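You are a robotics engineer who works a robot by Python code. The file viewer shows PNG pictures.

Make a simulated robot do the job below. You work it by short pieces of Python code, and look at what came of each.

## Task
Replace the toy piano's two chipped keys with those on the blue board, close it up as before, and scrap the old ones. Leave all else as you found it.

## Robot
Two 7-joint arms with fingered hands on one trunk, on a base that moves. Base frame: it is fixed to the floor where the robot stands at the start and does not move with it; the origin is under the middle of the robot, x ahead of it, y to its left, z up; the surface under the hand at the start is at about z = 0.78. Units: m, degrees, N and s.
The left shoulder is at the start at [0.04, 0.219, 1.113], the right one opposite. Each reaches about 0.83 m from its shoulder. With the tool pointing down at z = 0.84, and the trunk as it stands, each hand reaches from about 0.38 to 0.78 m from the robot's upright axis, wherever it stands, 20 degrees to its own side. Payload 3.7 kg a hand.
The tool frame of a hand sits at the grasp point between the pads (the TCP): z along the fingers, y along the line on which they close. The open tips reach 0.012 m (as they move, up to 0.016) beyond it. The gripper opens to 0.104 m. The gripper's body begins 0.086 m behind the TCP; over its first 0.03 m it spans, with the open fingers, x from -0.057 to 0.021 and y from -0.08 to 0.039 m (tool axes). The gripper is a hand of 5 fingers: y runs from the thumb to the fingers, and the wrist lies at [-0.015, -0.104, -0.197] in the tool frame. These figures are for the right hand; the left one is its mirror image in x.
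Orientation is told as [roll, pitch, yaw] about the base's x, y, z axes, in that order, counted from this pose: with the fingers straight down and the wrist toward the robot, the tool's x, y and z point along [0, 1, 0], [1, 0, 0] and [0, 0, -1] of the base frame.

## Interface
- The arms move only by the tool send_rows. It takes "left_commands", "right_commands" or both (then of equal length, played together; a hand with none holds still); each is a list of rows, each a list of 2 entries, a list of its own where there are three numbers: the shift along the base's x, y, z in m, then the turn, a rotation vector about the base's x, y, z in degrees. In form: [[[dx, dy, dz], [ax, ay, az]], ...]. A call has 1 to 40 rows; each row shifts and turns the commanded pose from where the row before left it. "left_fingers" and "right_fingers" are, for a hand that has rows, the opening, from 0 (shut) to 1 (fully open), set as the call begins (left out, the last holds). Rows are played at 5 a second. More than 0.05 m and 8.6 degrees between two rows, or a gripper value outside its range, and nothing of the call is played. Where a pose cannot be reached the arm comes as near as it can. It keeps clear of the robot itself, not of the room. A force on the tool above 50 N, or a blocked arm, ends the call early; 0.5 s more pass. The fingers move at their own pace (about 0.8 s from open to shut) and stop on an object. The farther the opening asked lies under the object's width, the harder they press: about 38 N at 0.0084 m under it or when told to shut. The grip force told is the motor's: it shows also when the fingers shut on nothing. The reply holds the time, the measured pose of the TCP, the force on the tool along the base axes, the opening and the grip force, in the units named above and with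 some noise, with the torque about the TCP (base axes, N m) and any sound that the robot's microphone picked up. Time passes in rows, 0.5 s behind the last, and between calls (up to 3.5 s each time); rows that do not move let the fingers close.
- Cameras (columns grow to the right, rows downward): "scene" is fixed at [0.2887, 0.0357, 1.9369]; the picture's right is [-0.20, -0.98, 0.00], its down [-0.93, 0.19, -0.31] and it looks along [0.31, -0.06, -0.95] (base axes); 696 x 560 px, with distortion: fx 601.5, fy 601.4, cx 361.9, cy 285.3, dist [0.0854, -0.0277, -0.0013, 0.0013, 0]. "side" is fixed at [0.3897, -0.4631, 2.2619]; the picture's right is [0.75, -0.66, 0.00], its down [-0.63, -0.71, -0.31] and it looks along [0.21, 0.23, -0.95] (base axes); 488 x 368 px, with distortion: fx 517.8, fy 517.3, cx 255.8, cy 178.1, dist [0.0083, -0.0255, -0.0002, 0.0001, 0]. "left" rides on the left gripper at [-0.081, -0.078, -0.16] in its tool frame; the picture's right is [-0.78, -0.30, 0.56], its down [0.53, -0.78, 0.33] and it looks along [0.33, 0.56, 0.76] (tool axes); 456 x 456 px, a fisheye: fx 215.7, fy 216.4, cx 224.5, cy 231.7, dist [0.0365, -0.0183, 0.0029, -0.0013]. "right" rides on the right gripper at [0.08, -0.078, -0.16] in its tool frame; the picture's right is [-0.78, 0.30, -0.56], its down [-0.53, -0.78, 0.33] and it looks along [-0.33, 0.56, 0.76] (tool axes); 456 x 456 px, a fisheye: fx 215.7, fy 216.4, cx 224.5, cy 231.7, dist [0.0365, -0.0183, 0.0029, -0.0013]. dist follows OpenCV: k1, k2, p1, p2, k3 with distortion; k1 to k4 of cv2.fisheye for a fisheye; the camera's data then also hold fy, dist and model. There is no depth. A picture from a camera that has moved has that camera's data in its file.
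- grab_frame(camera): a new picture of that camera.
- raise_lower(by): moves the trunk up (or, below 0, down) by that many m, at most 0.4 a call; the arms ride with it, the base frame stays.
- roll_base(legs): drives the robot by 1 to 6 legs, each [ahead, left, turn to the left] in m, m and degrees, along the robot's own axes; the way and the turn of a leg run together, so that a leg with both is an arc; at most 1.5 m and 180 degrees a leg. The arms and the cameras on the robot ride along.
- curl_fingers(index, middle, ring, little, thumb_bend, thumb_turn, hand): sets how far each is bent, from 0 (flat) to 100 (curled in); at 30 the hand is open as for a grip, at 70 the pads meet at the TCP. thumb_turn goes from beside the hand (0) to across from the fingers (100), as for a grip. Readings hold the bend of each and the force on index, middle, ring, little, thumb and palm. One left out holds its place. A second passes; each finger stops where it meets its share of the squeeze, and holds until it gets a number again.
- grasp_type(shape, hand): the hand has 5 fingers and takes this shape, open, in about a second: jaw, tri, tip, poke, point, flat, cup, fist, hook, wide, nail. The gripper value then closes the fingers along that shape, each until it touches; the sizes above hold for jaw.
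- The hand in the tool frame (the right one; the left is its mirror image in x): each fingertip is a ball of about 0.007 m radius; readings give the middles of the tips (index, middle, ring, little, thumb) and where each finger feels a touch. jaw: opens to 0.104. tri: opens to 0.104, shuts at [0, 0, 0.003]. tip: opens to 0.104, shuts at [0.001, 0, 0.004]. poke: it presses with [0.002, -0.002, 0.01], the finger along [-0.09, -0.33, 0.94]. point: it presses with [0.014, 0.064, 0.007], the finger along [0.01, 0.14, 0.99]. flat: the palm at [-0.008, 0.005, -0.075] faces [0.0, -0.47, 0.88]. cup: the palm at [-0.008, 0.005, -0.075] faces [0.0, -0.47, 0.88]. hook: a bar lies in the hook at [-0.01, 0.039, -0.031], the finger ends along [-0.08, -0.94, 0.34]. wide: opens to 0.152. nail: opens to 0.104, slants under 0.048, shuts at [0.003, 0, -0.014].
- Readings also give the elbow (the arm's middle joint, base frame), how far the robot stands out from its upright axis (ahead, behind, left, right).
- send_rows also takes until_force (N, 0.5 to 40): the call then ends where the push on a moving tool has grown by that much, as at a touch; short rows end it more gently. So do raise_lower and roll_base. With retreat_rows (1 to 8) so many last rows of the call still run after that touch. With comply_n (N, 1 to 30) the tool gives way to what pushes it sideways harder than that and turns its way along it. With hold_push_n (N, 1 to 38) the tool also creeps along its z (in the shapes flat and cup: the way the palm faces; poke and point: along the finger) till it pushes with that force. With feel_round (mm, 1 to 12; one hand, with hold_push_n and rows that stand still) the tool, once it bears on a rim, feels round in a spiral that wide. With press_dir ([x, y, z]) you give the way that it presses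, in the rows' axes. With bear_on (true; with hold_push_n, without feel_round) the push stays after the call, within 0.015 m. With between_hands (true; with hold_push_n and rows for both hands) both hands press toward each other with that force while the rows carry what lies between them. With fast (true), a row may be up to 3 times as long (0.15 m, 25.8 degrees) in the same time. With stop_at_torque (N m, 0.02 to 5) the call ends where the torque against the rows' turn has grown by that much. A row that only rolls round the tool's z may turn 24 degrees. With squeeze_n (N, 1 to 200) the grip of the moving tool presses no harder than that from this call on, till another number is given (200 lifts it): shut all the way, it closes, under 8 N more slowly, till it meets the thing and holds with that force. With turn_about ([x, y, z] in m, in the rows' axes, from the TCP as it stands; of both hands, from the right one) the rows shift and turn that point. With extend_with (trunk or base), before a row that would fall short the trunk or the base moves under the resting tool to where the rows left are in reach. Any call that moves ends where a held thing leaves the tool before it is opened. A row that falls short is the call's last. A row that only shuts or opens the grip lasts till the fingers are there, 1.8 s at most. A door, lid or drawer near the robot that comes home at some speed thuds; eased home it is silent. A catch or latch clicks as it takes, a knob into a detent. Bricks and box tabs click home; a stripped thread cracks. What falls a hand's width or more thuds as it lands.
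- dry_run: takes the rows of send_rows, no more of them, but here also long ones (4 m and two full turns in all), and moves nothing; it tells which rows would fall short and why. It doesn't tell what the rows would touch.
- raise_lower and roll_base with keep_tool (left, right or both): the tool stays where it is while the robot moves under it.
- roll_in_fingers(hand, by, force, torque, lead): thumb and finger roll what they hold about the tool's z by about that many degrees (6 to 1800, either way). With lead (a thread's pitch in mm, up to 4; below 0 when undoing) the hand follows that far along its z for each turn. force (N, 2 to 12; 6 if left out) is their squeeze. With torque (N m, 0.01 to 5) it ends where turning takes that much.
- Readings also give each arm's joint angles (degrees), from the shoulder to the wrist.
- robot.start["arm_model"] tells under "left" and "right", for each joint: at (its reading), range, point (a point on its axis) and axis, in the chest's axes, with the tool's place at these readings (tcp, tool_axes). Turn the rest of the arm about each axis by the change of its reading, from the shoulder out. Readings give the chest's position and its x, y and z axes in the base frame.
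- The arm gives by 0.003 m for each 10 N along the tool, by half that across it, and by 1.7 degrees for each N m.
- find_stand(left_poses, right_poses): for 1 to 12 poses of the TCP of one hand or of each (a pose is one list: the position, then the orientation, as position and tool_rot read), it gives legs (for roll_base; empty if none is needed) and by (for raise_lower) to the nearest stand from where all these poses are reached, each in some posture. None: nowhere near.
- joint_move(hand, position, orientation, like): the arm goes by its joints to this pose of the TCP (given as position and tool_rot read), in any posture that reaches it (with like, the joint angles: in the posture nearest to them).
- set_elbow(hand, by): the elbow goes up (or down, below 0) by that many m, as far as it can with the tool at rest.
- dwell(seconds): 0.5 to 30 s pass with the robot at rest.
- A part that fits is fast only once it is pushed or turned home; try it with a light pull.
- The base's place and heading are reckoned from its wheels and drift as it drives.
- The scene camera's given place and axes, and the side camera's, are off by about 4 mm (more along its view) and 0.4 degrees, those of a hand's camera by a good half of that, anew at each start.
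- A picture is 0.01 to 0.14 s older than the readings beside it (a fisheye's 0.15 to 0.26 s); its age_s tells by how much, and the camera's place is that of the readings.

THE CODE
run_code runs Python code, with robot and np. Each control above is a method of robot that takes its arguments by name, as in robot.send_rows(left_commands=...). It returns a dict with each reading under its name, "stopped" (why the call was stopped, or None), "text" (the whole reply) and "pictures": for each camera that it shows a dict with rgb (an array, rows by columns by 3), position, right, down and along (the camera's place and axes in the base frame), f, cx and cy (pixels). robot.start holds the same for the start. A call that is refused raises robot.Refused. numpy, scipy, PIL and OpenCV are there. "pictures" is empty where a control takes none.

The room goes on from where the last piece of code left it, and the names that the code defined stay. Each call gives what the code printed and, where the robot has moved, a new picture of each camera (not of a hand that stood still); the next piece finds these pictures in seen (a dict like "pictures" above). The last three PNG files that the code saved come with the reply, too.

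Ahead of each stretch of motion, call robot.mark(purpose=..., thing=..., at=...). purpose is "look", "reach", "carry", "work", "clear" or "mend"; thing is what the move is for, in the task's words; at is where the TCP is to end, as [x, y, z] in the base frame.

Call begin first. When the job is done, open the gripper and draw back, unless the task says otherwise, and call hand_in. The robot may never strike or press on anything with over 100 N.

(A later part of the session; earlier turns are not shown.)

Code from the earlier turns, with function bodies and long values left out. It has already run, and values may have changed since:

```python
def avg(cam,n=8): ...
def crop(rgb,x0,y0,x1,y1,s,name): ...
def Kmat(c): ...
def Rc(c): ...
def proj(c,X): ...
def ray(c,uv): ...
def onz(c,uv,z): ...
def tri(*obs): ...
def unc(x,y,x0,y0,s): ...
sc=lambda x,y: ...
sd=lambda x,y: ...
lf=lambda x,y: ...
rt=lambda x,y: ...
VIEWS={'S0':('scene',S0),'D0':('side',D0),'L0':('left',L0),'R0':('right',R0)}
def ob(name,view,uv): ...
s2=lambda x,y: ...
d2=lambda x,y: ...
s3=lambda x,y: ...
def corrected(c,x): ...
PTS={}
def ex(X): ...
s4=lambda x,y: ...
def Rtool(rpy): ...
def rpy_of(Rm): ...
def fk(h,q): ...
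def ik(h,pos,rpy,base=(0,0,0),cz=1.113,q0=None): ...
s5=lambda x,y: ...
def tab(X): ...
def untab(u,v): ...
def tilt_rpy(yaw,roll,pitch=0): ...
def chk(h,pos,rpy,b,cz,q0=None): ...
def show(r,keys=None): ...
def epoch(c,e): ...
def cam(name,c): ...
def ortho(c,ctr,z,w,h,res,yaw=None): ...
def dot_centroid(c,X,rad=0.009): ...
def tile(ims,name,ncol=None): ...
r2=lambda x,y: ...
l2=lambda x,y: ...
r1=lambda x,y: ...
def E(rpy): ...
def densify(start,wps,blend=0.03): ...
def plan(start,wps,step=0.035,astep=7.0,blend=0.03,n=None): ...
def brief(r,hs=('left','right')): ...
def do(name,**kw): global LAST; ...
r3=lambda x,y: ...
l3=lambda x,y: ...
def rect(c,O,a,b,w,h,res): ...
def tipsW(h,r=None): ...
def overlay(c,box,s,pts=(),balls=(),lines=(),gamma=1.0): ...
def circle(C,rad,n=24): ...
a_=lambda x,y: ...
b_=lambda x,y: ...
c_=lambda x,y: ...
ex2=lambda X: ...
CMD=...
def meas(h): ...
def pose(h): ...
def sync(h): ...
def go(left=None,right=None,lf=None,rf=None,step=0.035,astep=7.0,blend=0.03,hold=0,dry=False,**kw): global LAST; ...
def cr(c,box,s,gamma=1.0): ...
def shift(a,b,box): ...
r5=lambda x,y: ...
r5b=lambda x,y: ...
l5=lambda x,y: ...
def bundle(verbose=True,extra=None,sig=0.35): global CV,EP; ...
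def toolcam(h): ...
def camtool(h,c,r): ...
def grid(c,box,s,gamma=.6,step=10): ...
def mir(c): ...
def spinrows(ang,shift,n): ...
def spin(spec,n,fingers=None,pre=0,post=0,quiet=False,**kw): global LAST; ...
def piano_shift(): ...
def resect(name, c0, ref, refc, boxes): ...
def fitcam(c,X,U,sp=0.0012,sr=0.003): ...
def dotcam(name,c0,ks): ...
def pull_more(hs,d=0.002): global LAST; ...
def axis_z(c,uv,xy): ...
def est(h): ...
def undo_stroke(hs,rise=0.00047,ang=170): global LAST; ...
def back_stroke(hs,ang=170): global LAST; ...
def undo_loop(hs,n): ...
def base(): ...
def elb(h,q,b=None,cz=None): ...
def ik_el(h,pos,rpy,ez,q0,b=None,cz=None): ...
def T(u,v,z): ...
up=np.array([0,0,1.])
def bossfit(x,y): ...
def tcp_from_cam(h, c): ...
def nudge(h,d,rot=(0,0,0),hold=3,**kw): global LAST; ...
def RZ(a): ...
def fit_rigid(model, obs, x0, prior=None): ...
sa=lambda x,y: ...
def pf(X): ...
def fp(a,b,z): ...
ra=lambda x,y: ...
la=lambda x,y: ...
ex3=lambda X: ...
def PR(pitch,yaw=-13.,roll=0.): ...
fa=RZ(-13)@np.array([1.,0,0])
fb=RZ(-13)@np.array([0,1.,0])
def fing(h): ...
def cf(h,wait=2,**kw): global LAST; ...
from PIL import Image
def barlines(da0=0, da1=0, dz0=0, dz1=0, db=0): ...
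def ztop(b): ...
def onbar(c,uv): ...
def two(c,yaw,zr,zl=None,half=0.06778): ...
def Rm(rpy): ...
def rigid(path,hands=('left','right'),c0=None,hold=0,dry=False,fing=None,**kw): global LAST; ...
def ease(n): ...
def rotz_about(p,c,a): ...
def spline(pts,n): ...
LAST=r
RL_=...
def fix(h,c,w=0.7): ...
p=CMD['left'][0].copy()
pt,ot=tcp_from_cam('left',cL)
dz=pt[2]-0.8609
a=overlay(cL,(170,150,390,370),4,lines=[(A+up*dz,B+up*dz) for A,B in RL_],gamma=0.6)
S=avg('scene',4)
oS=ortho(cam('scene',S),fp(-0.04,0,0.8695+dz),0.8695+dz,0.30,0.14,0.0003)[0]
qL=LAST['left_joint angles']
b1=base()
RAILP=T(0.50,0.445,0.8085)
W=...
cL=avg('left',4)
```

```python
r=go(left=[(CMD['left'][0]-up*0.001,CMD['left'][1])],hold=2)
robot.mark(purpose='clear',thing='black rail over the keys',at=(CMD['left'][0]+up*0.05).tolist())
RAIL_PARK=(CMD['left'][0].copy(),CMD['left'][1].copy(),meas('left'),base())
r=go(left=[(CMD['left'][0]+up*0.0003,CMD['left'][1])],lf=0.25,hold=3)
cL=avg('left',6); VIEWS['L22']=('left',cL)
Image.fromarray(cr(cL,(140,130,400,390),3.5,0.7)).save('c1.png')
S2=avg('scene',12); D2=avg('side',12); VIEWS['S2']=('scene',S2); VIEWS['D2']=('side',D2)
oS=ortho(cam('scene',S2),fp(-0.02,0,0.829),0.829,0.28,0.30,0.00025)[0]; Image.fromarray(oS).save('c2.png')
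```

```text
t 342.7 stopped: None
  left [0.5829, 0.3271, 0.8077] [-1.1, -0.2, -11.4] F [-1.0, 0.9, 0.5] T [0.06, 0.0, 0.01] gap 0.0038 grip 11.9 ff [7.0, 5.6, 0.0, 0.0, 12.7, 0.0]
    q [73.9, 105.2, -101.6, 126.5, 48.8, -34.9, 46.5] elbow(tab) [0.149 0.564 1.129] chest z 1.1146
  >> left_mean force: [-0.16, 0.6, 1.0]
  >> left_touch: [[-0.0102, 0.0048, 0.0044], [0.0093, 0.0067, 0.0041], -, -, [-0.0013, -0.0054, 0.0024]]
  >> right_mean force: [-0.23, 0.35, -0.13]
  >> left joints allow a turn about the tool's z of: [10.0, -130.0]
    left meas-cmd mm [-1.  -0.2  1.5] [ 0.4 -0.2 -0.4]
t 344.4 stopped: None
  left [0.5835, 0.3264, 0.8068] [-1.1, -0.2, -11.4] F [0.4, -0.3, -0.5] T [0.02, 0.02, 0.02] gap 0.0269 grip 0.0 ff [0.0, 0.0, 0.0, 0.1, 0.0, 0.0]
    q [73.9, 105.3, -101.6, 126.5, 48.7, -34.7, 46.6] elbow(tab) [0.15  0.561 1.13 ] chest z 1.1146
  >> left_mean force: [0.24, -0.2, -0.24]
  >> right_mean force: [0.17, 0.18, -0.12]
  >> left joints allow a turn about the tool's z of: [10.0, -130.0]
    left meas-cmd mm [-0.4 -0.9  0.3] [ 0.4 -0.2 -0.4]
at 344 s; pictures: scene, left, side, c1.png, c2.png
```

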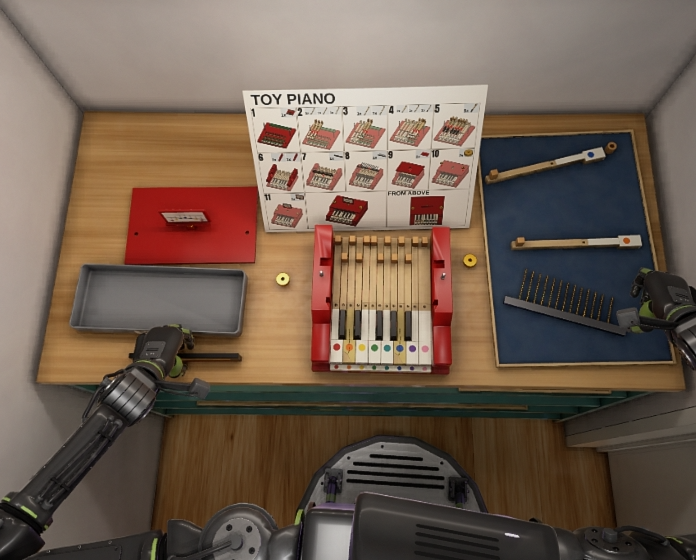

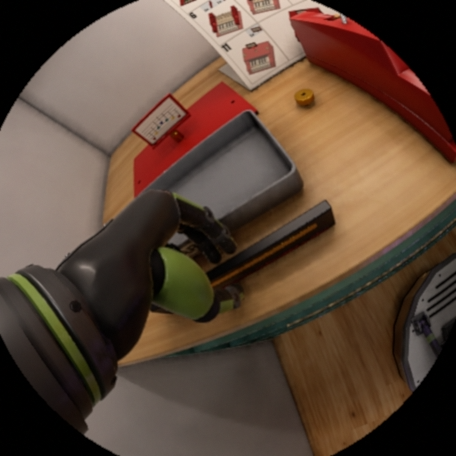

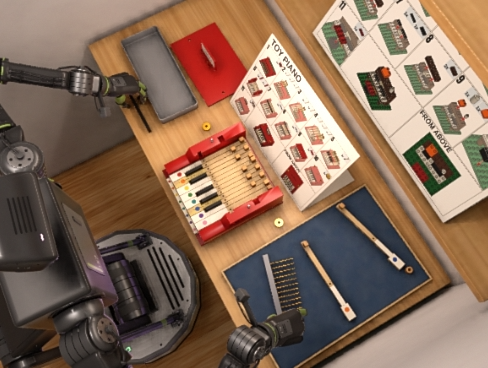

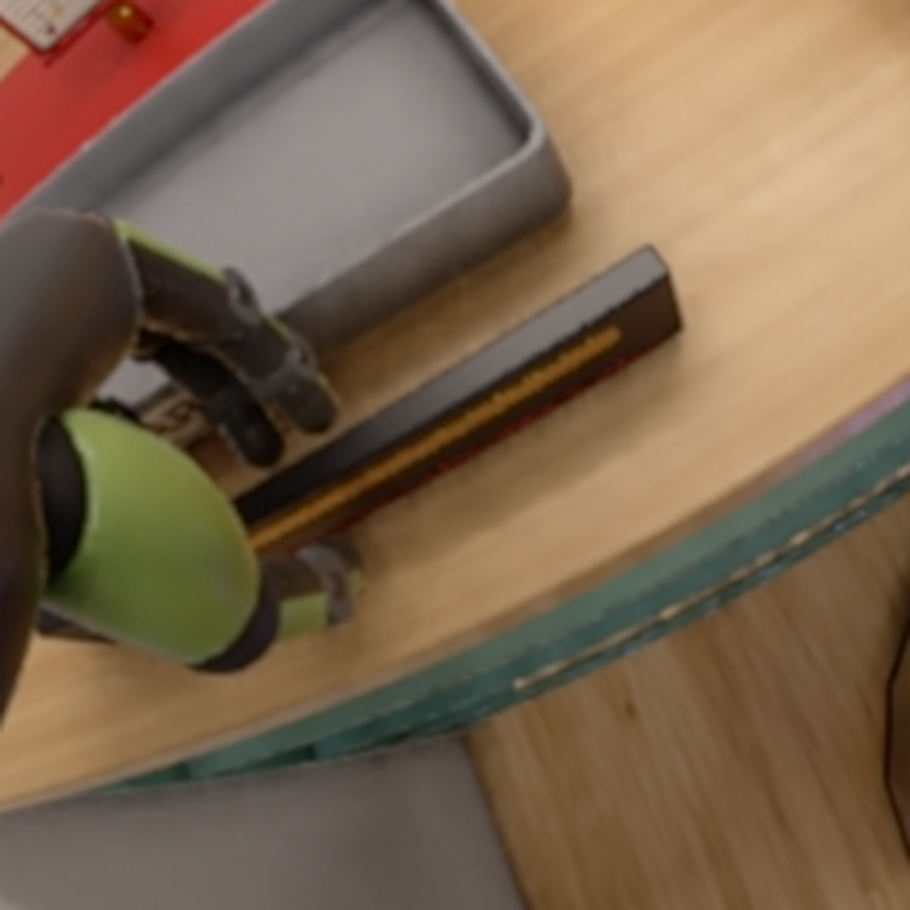

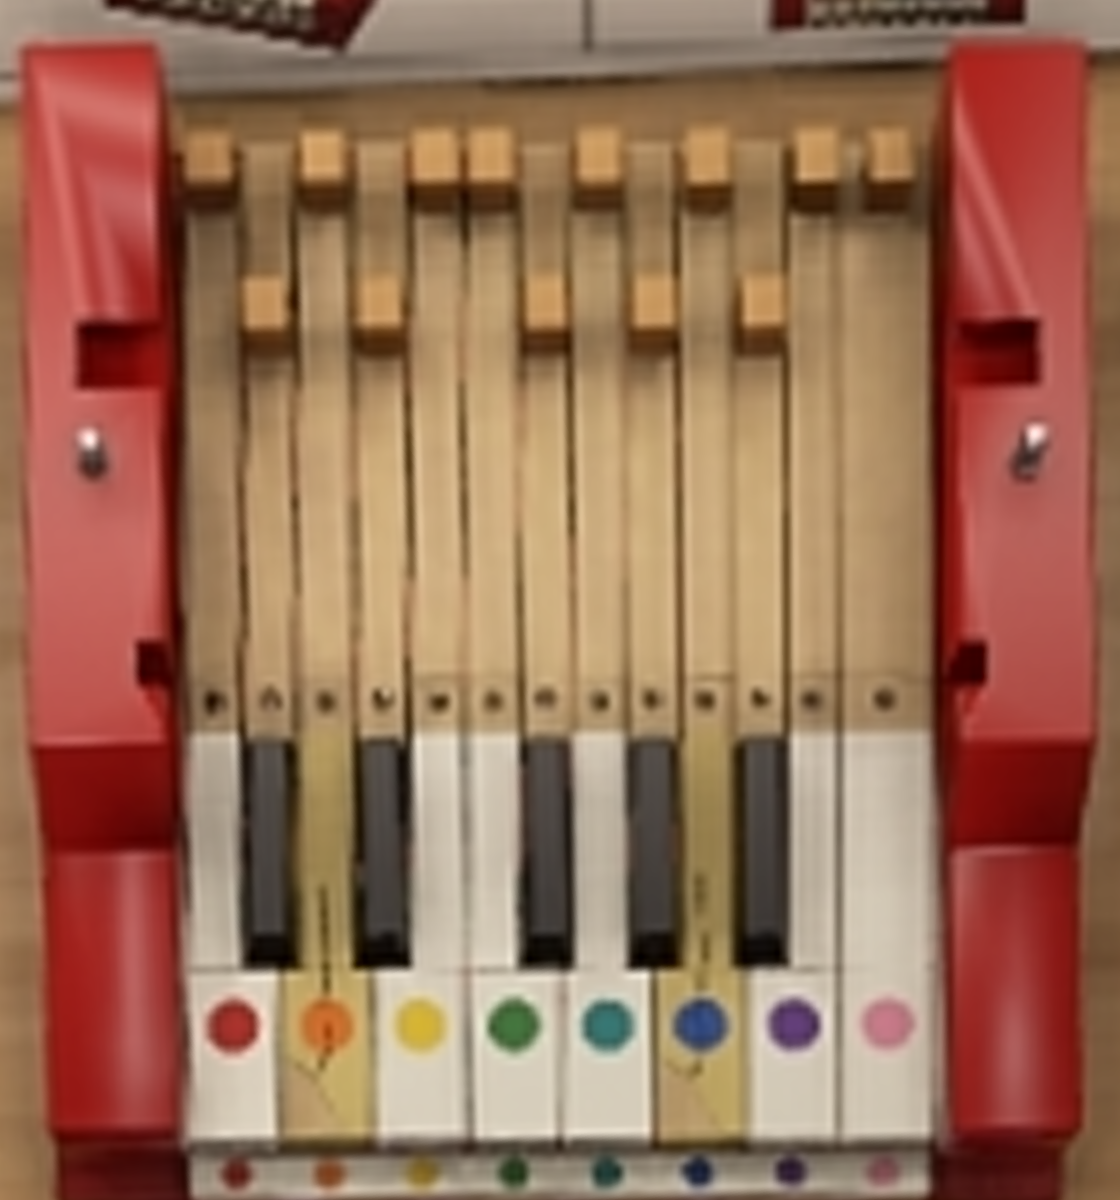

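```python
p=CMD['left'][0].copy()
r=go(left=[(p+up*0.03,CMD['left'][1]),(p+up*0.085+fa*0.02-fb*0.02,[0,1,-12])],step=0.02)
r=do('grasp_type',shape='tip',hand='left')
HO=fp(0.085,0.0592,0.839)
robot.mark(purpose='reach',thing='chipped orange key',at=HO.tolist())
r=go(left=[(fp(0.06,0.16,0.925),[0,3,-13]),(HO+up*0.06,[0,4,-13]),(HO+up*0.035,[0,4,-13])],lf=0.21,step=0.035,hold=1)
cL=dotcam('left',avg('left',8),['red','yellow','green','teal','purple','pink']); VIEWS['L23']=('left',cL)
pt,ot=tcp_from_cam('left',cL); print(pf(pt),ot,LAST['left_fingertips'])
Image.fromarray(cr(cL,(0,0,456,456),2)).save('c1.png')
```

```text
t 346.2 stopped: None
  left [0.598, 0.3021, 0.8926] [0.3, 0.7, -12.3] F [0.6, -0.1, -0.5] T [0.01, -0.03, 0.03] gap 0.0269 grip 0.1 ff [0.0, 0.0, 0.0, 0.1, 0.0, 0.0]
    q [76.4, 104.2, -84.0, 130.6, 65.8, -52.1, 38.6] elbow(tab) [0.154 0.564 1.134] chest z 1.1146
  >> left joints allow a turn about the tool's z of: [210.0, -120.0]
    left meas-cmd mm [-0.9 -1.2  1.1] [ 0.3 -0.3 -0.3]
t 347.1 stopped: None
  left [0.5981, 0.3023, 0.8926] [0.3, 0.6, -12.3] F [-0.5, 0.0, 0.1] T [-0.01, 0.02, 0.0] gap 0.0978 grip 0.1 ff [0.1, 0.0, 0.1, 0.0, 0.0, 0.0]
    q [76.4, 104.3, -84.0, 130.5, 65.8, -52.0, 38.6] elbow(tab) [0.154 0.564 1.134] chest z 1.1146
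t 350.9 stopped: None
  left [0.7384, -0.0283, 0.8762] [0.2, 3.7, -13.2] F [1.1, -0.6, 0.6] T [-0.01, 0.0, 0.01] gap 0.0243 grip 0.1 ff [0.0, 0.0, 0.0, 0.0, 0.0, 0.1]
    q [80.7, 33.9, -84.0, 92.6, 52.5, -75.2, 64.0] elbow(tab) [0.474 0.393 1.077] chest z 1.1189
  >> left joints allow a turn about the tool's z of: [110.0, -110.0]
    left meas-cmd mm [ 0.2 -1.4  2.2] [ 0.2 -0.3 -0.2]
code13:27: RuntimeWarning: invalid value encountered in divide
  m=np.percentile(d[rr<rad],90); w=np.clip((d/m-0.35)/0.3,0,1)
Traceback (most recent call last):
  File "code114", line 7, in <module>
    cL=dotcam('left',avg('left',8),['red','yellow','green','teal','purple','pink']); VIEWS['L23']=('left',cL)
  File "code30", line 21, in dotcam
    c=cam(name,c0); return fitcam(c,[PTS[k] for k in ks],[dot_centroid(c,PTS[k]) for k in ks])
                           ~~~~~~^^^^^^^^^^^^^^^^^^^^^^^^^^^^^^^^^^^^^^^^^^^^^^^^^^^^^^^^^^^^^
  File "code30", line 19, in fitcam
    s=least_squares(f,np.zeros(6),x_scale=1e-3,loss='soft_l1'); d=corrected(c,s.x); d['n']=len(X); d['rms']=float(np.sqrt(np.mean((proj(d,X)-np.array(U))**2))); return d
ValueError: Residuals are not finite in the initial point.
at 351 s; pictures: scene, left, side
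```

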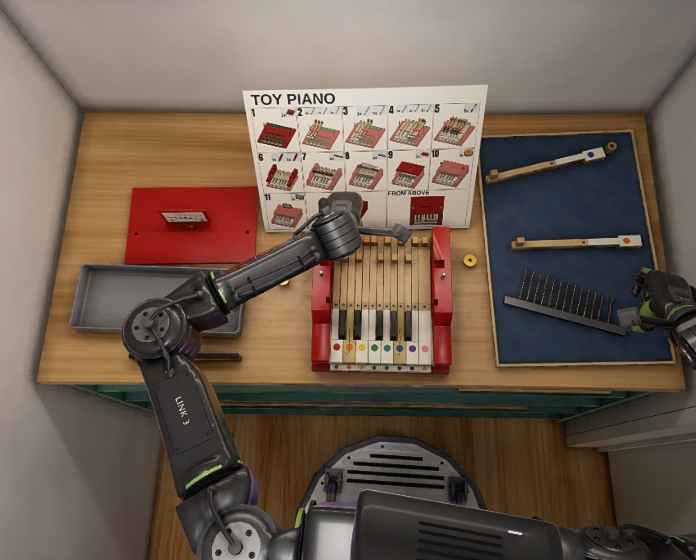

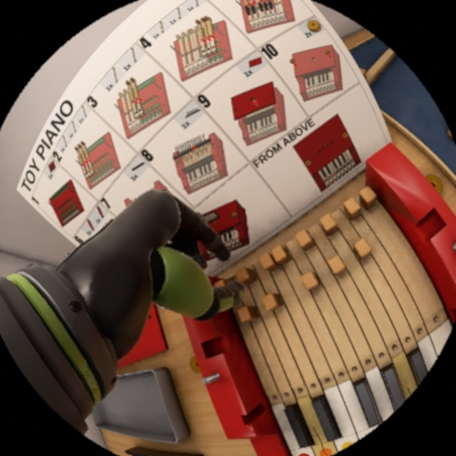

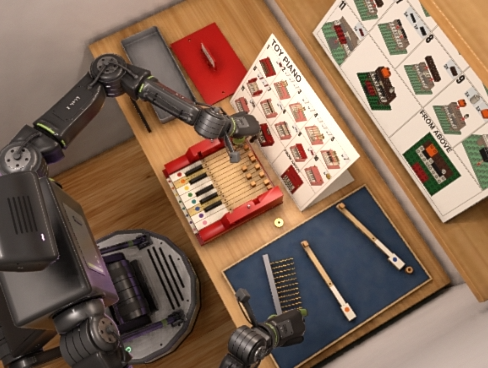

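```python
cL0=avg('left',8); VIEWS['L23']=('left',cL0)
KK=['red','yellow','green','teal','purple','pink']
c21=VIEWS['L21'][1]; c19=VIEWS['L19'][1]; c18=dotcam('left',VIEWS['L18'][1],KK); cS2=dotcam('scene',S2,KK) if 0 else cam('scene',S2)
LB_=[0.0865-0.01366*i for i in range(12)]+[-0.0815]
ims=[]
for c in (c21,c18,cam('left',cL0),cS2):
    o=ortho(c,fp(0.068,0,0.846),0.846,0.21,0.07,0.00015)[0]; ims.append(o)
Image.fromarray(np.vstack(ims)[::1]).resize((1050,int(sum(i.shape[0] for i in ims)*0.75))).save('c1.png')
ims=[]
for c in (c21,cam('left',cL0),cS2):
    o=ortho(c,fp(-0.045,0,0.827),0.827,0.21,0.03,0.00015)[0]; ims.append(o)
Image.fromarray(np.vstack(ims)).save('c2.png')
```

```text
at 351 s; pictures: c1.png, c2.png
```

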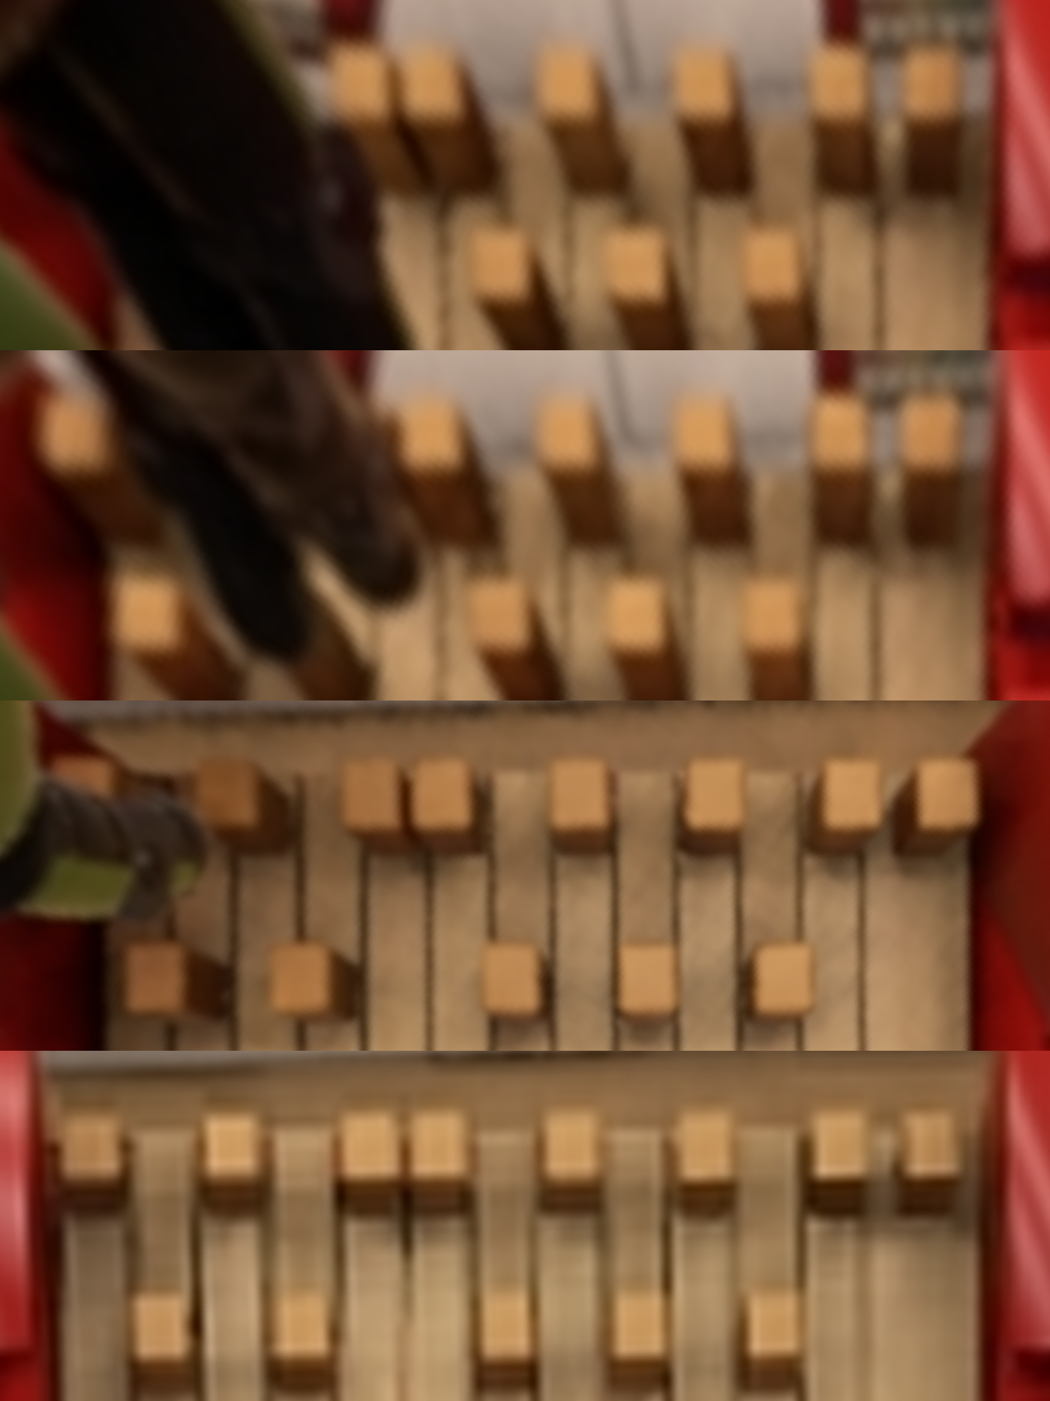

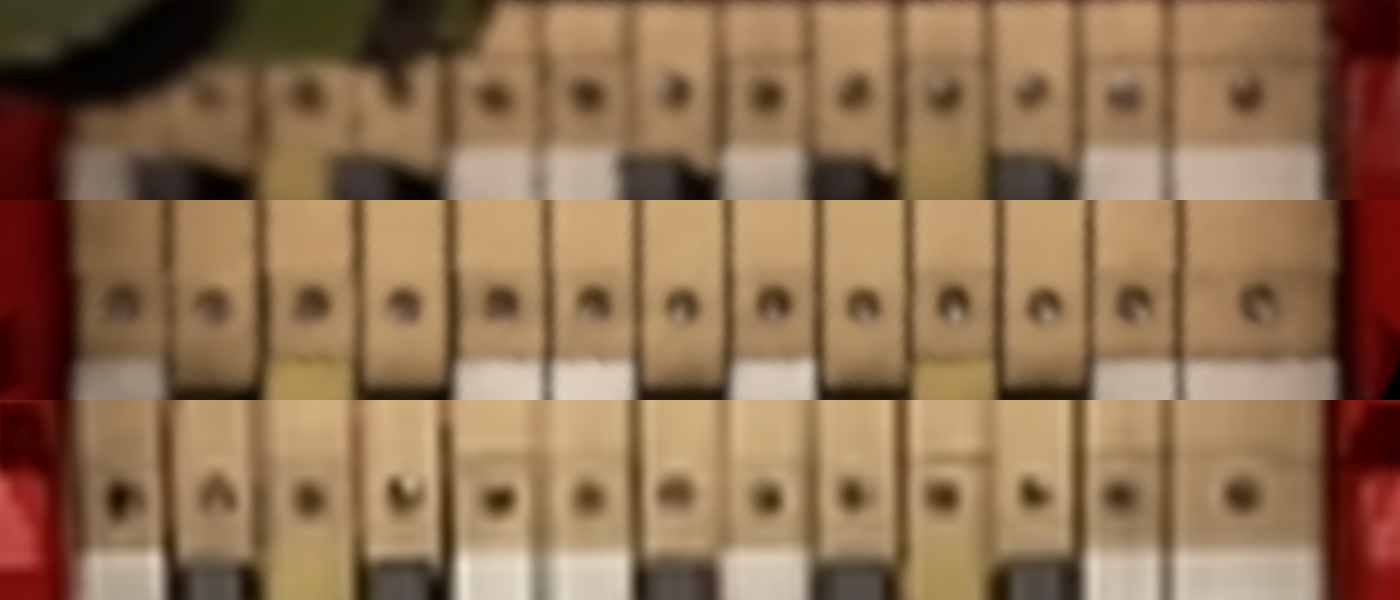

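```python
cL23=cam('left',cL0)
def opx(c,x,y,ctr_a,z,W,H,res,ctr_b=0.0):
    return np.ravel(proj(c,fp(ctr_a+(H/2-y)*res,ctr_b+(W/2-x)*res,z)))
HM={'c21':{4:(361,82),5:(431,82),7:(567,82),9:(703,82),11:(839,82),12:(930,82),6:(501,263),8:(637,265),10:(772,265)},
'c18':{0:(76,82),5:(431,82),7:(567,82),9:(703,82),11:(840,82),12:(930,82),1:(146,264),6:(500,264),8:(637,264),10:(773,264)},
'cL23':{2:(226,92),4:(371,92),5:(441,92),7:(579,92),9:(716,92),11:(852,92),12:(948,92),1:(155,276),3:(300,276),6:(512,276),8:(648,276),10:(783,276)},
'cS2':{0:(91,96),2:(232,95),4:(371,95),5:(439,95),7:(572,94),9:(705,93),11:(838,93),12:(930,93),1:(160,276),3:(301,276),6:(506,275),8:(639,274),10:(772,274)}}
HO_={'c21':dict(enumerate([None,(208,96),(307,96),None,(493,96),(586,95),(673,93),(766,95),(853,92),(944,95),(1031,92),(1124,95),(1245,95)])),
'cL23':dict(enumerate([(121,103),(212,104),(310,103),(403,105),(499,103),(592,103),(681,106),(772,103),(862,105),(952,103),(1043,106),(1133,103),(1258,103)])),
'cS2':dict(enumerate([(123,99),(217,95),(309,98),(403,95),(498,98),(588,98),(675,95),(766,97),(854,95),(943,97),(1034,94),(1121,96),(1241,96)]))}
CC={'c21':c21,'c18':c18,'cL23':cL23,'cS2':cS2}
obsH={(v,i):opx(CC[v],*p,0.068,0.846,1050,350,0.0002) for v in HM for i,p in HM[v].items()}
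obsO={(v,i):opx(CC[v],*p,-0.045,0.827,1400,200,0.00015) for v in HO_ for i,p in HO_[v].items() if p}
from scipy.optimize import least_squares
WH=[0,2,4,5,7,9,11,12]
def model(x):
    aw,ab,zw,zb,ah,zh=x[:6]; bs=x[6:19]; bo=x[19:32]
    H=[fp(aw if i in WH else ab,bs[i],zw if i in WH else zb) for i in range(13)]; O=[fp(ah,bo[i],zh) for i in range(13)]
    return H,O
def res(x):
    H,O=model(x); C=dict(CC); C['cL23']=corrected(cL23,x[32:38])
    r=[np.ravel(proj(C[v],H[i]))-u for (v,i),u in obsH.items()]+[np.ravel(proj(C[v],O[i]))-u for (v,i),u in obsO.items()]
    return np.r_[np.concatenate(r),x[32:35]/0.002*0.3,x[35:38]/0.004*0.3]
x0=np.r_[0.085,0.049,0.848,0.848,-0.045,0.827,LB_,LB_,np.zeros(6)]
s=least_squares(res,x0,x_scale=1e-3); print(np.round(s.x,4),np.sqrt(np.mean(s.fun**2)))
H_,O_=model(s.x)
for i in range(13): PTS['ham%d'%i]=H_[i]; PTS['hole%d'%i]=O_[i]
cL=corrected(cL23,s.x[32:38]); pt,ot=tcp_from_cam('left',cL); print(pf(pt),ot,pf(meas('left')[0]),pf(CMD['left'][0]),LAST['left_fingertips'])
```

```text
[ 0.0825  0.0469  0.8503  0.8499 -0.0447  0.8282  0.0866  0.0727  0.0586  0.0444  0.0305  0.0169  0.0033 -0.0098 -0.0233 -0.0364 -0.0497 -0.0629
 -0.0811  0.0864  0.0729  0.0585  0.0447  0.0305  0.0167  0.0036 -0.01   -0.0232 -0.0366 -0.0499 -0.0634 -0.0817  0.0001  0.0013  0.0016 -0.0006
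  0.0012  0.0015] 0.14603322077988518
[0.0853 0.0596 0.8736] [  0.0548   3.6079 -13.2357] [0.0855 0.0578 0.8762] [0.085  0.0592 0.874 ] [[-0.0007, 0.0171, 0.0043], [0.0088, -0.0038, -0.0469], [0.0246, -0.0073, -0.0557], [0.0372, -0.0077, -0.0628], [-0.0001, -0.0189, 0.003]]
at 351 s; pictures: none, as the robot has not moved
```

```python
fix('left',cL,1.0)
HO=fp(0.0835,0.059,0.8432)
r=go(left=[(HO+up*0.018,[0,4,-13]),(HO,[0,4,-13])],step=0.007,blend=0.003,hold=1)
c0_=avg('left',4); a=overlay(cam('left',c0_),(180,220,300,340),7,pts=[PTS['ham%d'%i] for i in range(8)],gamma=0.6)
ok=max(LAST['left_finger forces'])<0.6
if ok:
    r=go(left=[(HO+up*0.0001,[0,4,-13])],lf=0,hold=5,squeeze_n=25)
print(LAST['left_fingertips'])
c1_=avg('left',6); VIEWS['L24']=('left',c1_); b=overlay(cam('left',c1_),(180,220,300,340),7,pts=[PTS['ham%d'%i] for i in range(8)],gamma=0.6)
Image.fromarray(np.hstack([a,b])).save('c1.png')
Image.fromarray(cr(c1_,(150,200,456,456),3.5)).save('c2.png')
```

```text
t 352.4 stopped: None
  left [0.7356, -0.0274, 0.8453] [0.2, 3.7, -13.2] F [-0.3, 0.2, 0.4] T [0.0, 0.0, 0.0] gap 0.0243 grip 0.0 ff [0.1, 0.0, 0.1, 0.1, 0.0, 0.1]
    q [77.5, 33.7, -85.0, 92.3, 49.3, -72.9, 65.4] elbow(tab) [0.473 0.395 1.06 ] chest z 1.1189
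  >> left joints allow a turn about the tool's z of: [110.0, -110.0]
    left meas-cmd mm [-1.1 -0.7  2.1] [ 0.2 -0.3 -0.2]
t 354.8 stopped: None
  left [0.7358, -0.0273, 0.8452] [0.1, 3.5, -13.2] F [0.2, 0.2, 0.0] T [0.01, -0.07, 0.0] gap 0.0121 grip 25.2 ff [23.2, 0.0, 0.1, 0.0, 23.3, 0.0]
    q [77.5, 33.7, -85.0, 92.3, 49.3, -72.8, 65.4] elbow(tab) [0.473 0.395 1.06 ] chest z 1.1189
  >> left_mean force: [-0.12, -0.02, 0.26]
  >> left_touch: [[-0.0011, 0.0083, 0.0032], -, -, -, [0.0006, -0.0057, 0.0021]]
  >> right_mean force: [0.0, -0.35, 0.02]
  >> left joints allow a turn about the tool's z of: [110.0, -110.0]
    left meas-cmd mm [-0.9 -0.6  1.9] [ 0.1 -0.5 -0.2]
[[-0.001, 0.0123, 0.0029], [0.0079, -0.003, -0.0586], [0.0249, -0.0051, -0.065], [0.0368, -0.0056, -0.0709], [0.0003, -0.0112, 0.0025]]
at 355 s; pictures: scene, left, side, c1.png, c2.png
```

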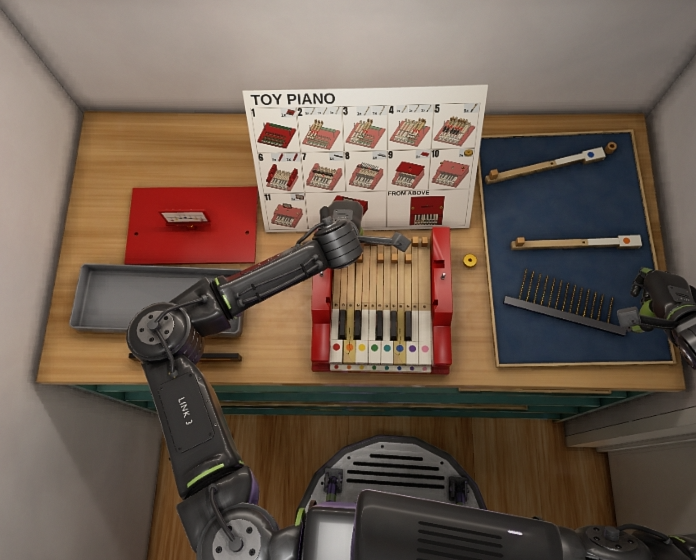

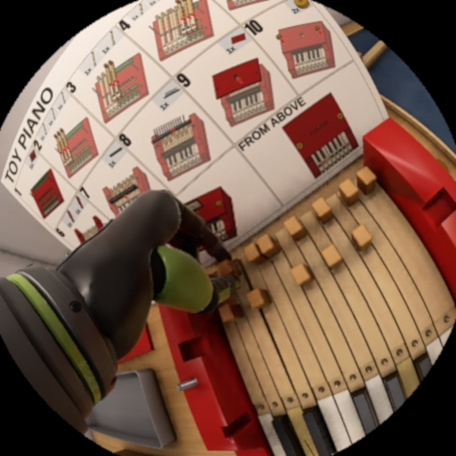

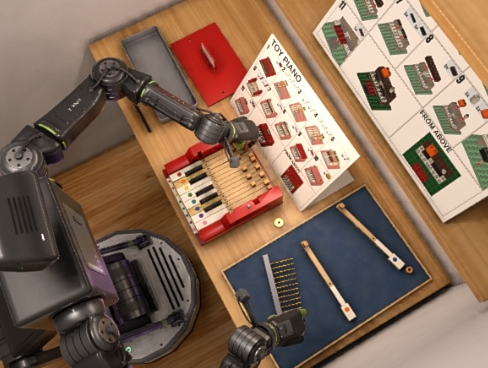

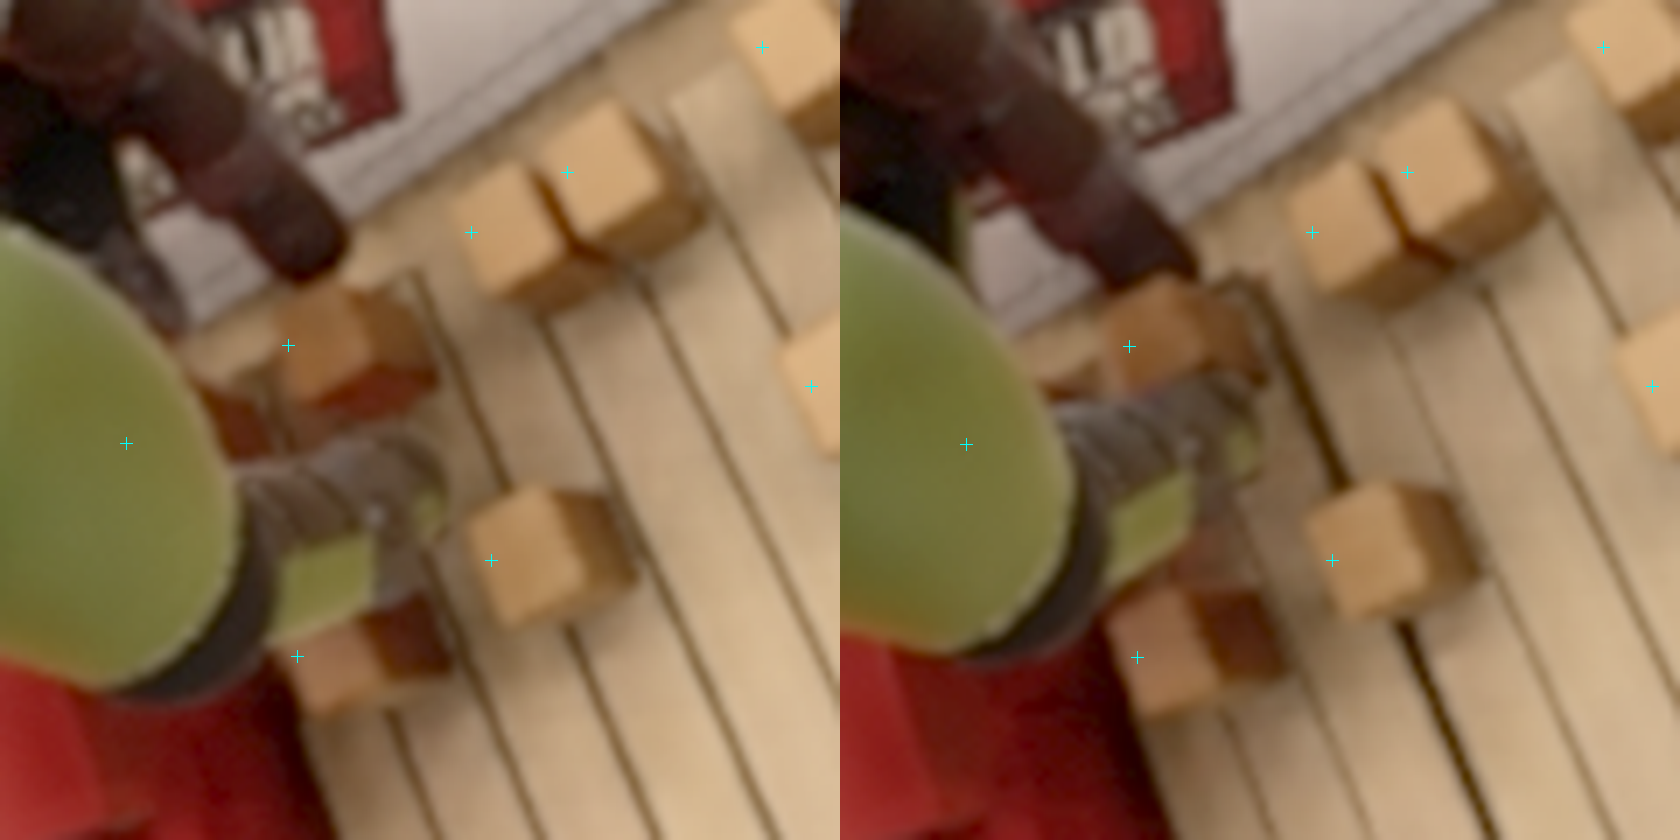

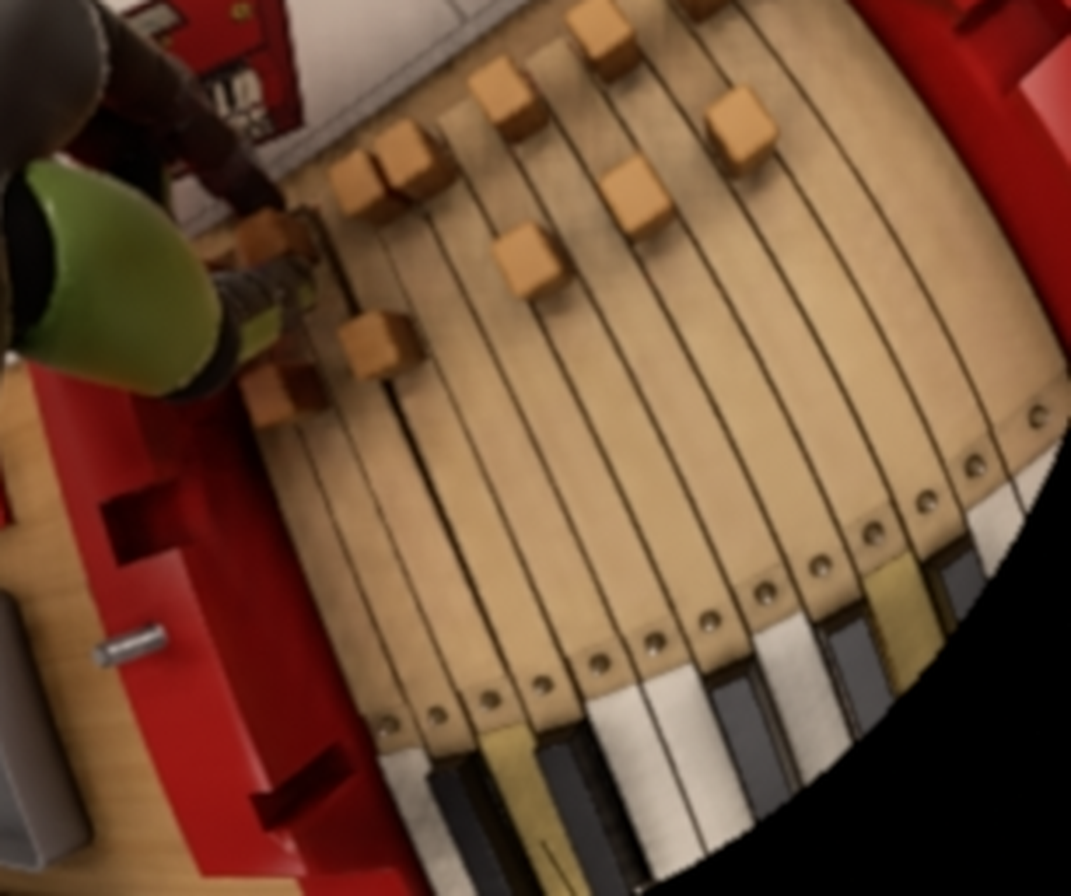

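```python
robot.mark(purpose='carry',thing='chipped orange key',at=T(0.72,0.312,0.81).tolist())
p=CMD['left'][0].copy()
r=go(left=[(p+up*0.001-fb*0.0003,[0,4,-10.3]),(p+up*0.009-fb*0.0003,[0,4,-10.3])],step=0.002,astep=1.5,blend=0,until_force=3,hold=2)
print(LAST['left_fingertips'])
c1_=avg('left',6); VIEWS['L25']=('left',c1_)
Image.fromarray(cr(c1_,(150,200,456,456),3.5)).save('c2.png')
D=avg('side',6); S=avg('scene',6)
Image.fromarray(np.hstack([cr(D,(150,120,290,260),5),cr(S,(300,230,460,390),4.375)])).save('c1.png')
```

```text
t 357.0 stopped: None
  left [0.7352, -0.0268, 0.8527] [0.4, 3.9, -10.8] F [-0.1, 0.6, -0.2] T [-0.03, -0.05, -0.01] gap 0.012 grip 24.4 ff [23.2, 0.0, 0.0, 0.0, 23.2, 0.0]
    q [78.2, 33.2, -84.4, 92.3, 49.5, -75.4, 67.2] elbow(tab) [0.475 0.393 1.063] chest z 1.1189
  >> left_mean force: [-0.56, 0.29, -0.36]
  >> left_touch: [[-0.0007, 0.0091, 0.0032], -, -, -, [0.0005, -0.0064, 0.0019]]
  >> right_mean force: [0.03, -0.48, -0.49]
  >> left joints allow a turn about the tool's z of: [120.0, -110.0]
    left meas-cmd mm [-1.5  0.2  0.4] [ 0.4 -0.1 -0.5]
[[-0.001, 0.0123, 0.0029], [0.0088, -0.0032, -0.059], [0.0254, -0.0046, -0.0658], [0.0374, -0.0055, -0.0706], [0.0003, -0.0112, 0.0025]]
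at 357 s; pictures: scene, left, side, c2.png, c1.png
```

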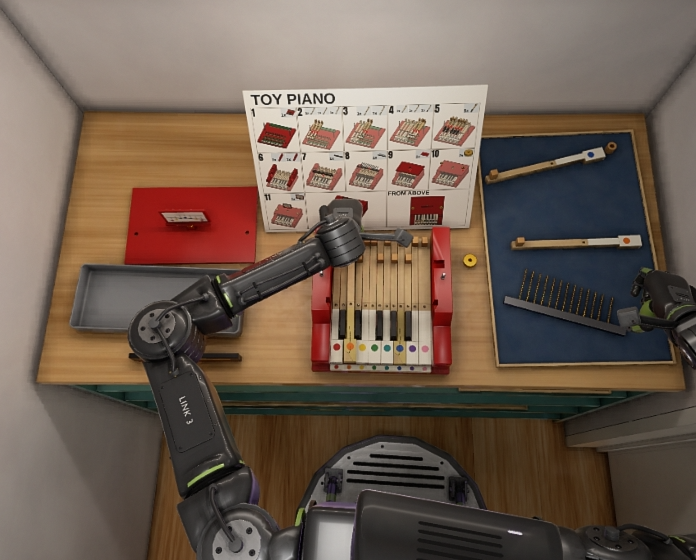

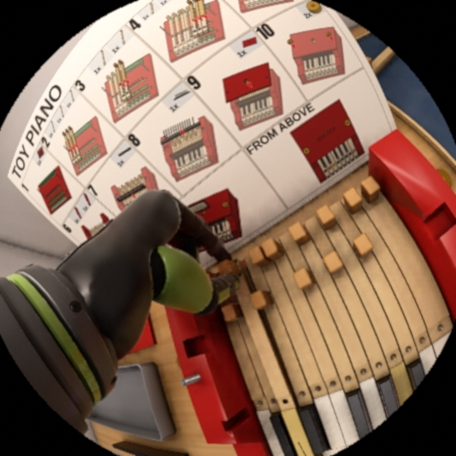

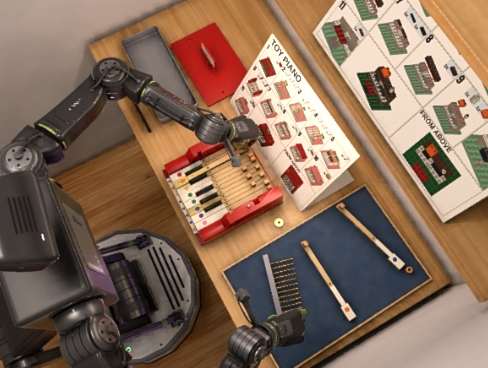

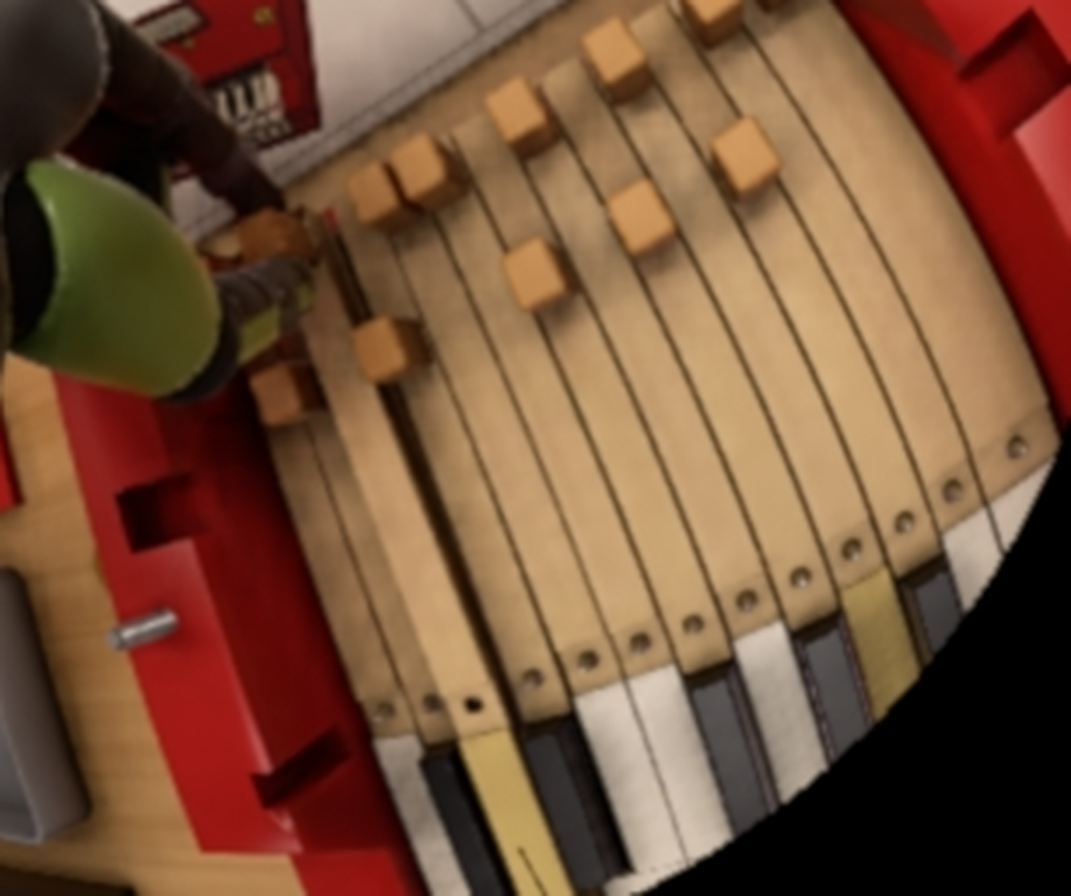

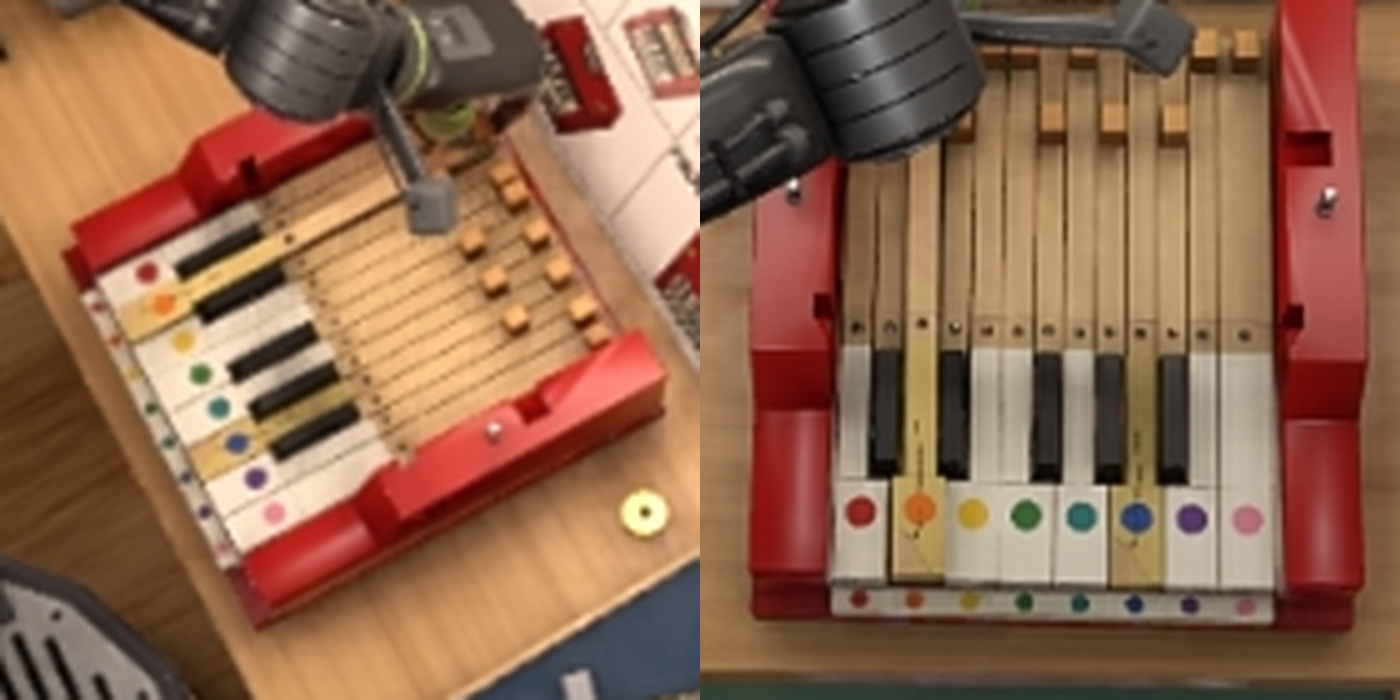

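```python
p=CMD['left'][0].copy()
r=go(left=[(p+up*0.022,[0,4,-10.3])],step=0.004,until_force=3)
if r['stopped'] is None:
    r=go(left=[(p+up*0.085-fa*0.003,[0,4,-10.3])],step=0.016,hold=1)
print(LAST['left_fingertips'])
c1_=avg('left',8); VIEWS['L26']=('left',c1_)
Image.fromarray(cr(c1_,(150,200,456,456),3.5)).save('c2.png')
D=avg('side',6); S=avg('scene',6); VIEWS['S3']=('scene',S); VIEWS['D3']=('side',D)
Image.fromarray(np.hstack([cr(D,(150,120,290,260),5),cr(S,(300,230,460,390),4.375)])).save('c1.png')
```

```text
t 358.9 stopped: None
  left [0.7354, -0.0283, 0.8764] [0.4, 3.9, -10.8] F [0.1, 0.1, 0.0] T [-0.04, -0.06, -0.01] gap 0.0119 grip 24.2 ff [21.7, 0.1, 0.1, 0.0, 21.6, 0.0]
    q [80.0, 33.3, -83.0, 93.0, 51.4, -77.7, 66.3] elbow(tab) [0.478 0.396 1.073] chest z 1.1189
  >> left_touch: [[-0.0017, 0.0082, 0.0029], -, -, -, [-0.0003, -0.0059, 0.0015]]
  >> left joints allow a turn about the tool's z of: [120.0, -110.0]
    left meas-cmd mm [-1.3 -1.3  2.1] [ 0.4 -0.1 -0.5]
t 360.4 stopped: None
  left [0.7322, -0.0271, 0.9389] [0.4, 3.7, -10.6] F [-0.1, 0.0, 0.7] T [-0.01, -0.05, -0.03] gap 0.0119 grip 25.0 ff [21.3, 0.1, 0.0, 0.0, 21.3, 0.0]
    q [86.1, 33.2, -78.7, 93.9, 57.3, -84.7, 63.4] elbow(tab) [0.481 0.392 1.098] chest z 1.1106
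  >> left_touch: [[-0.0004, 0.0082, 0.003], -, -, -, [-0.0011, -0.0055, 0.0017]]
  >> left joints allow a turn about the tool's z of: [120.0, -110.0]
    left meas-cmd mm [-1.5 -0.8  1.6] [ 0.4 -0.3 -0.3]
[[-0.001, 0.0123, 0.0029], [0.0088, -0.0032, -0.059], [0.0256, -0.0035, -0.0658], [0.0374, -0.0055, -0.0706], [-0.0016, -0.0112, 0.0022]]
at 360 s; pictures: scene, left, side, c2.png, c1.png
```

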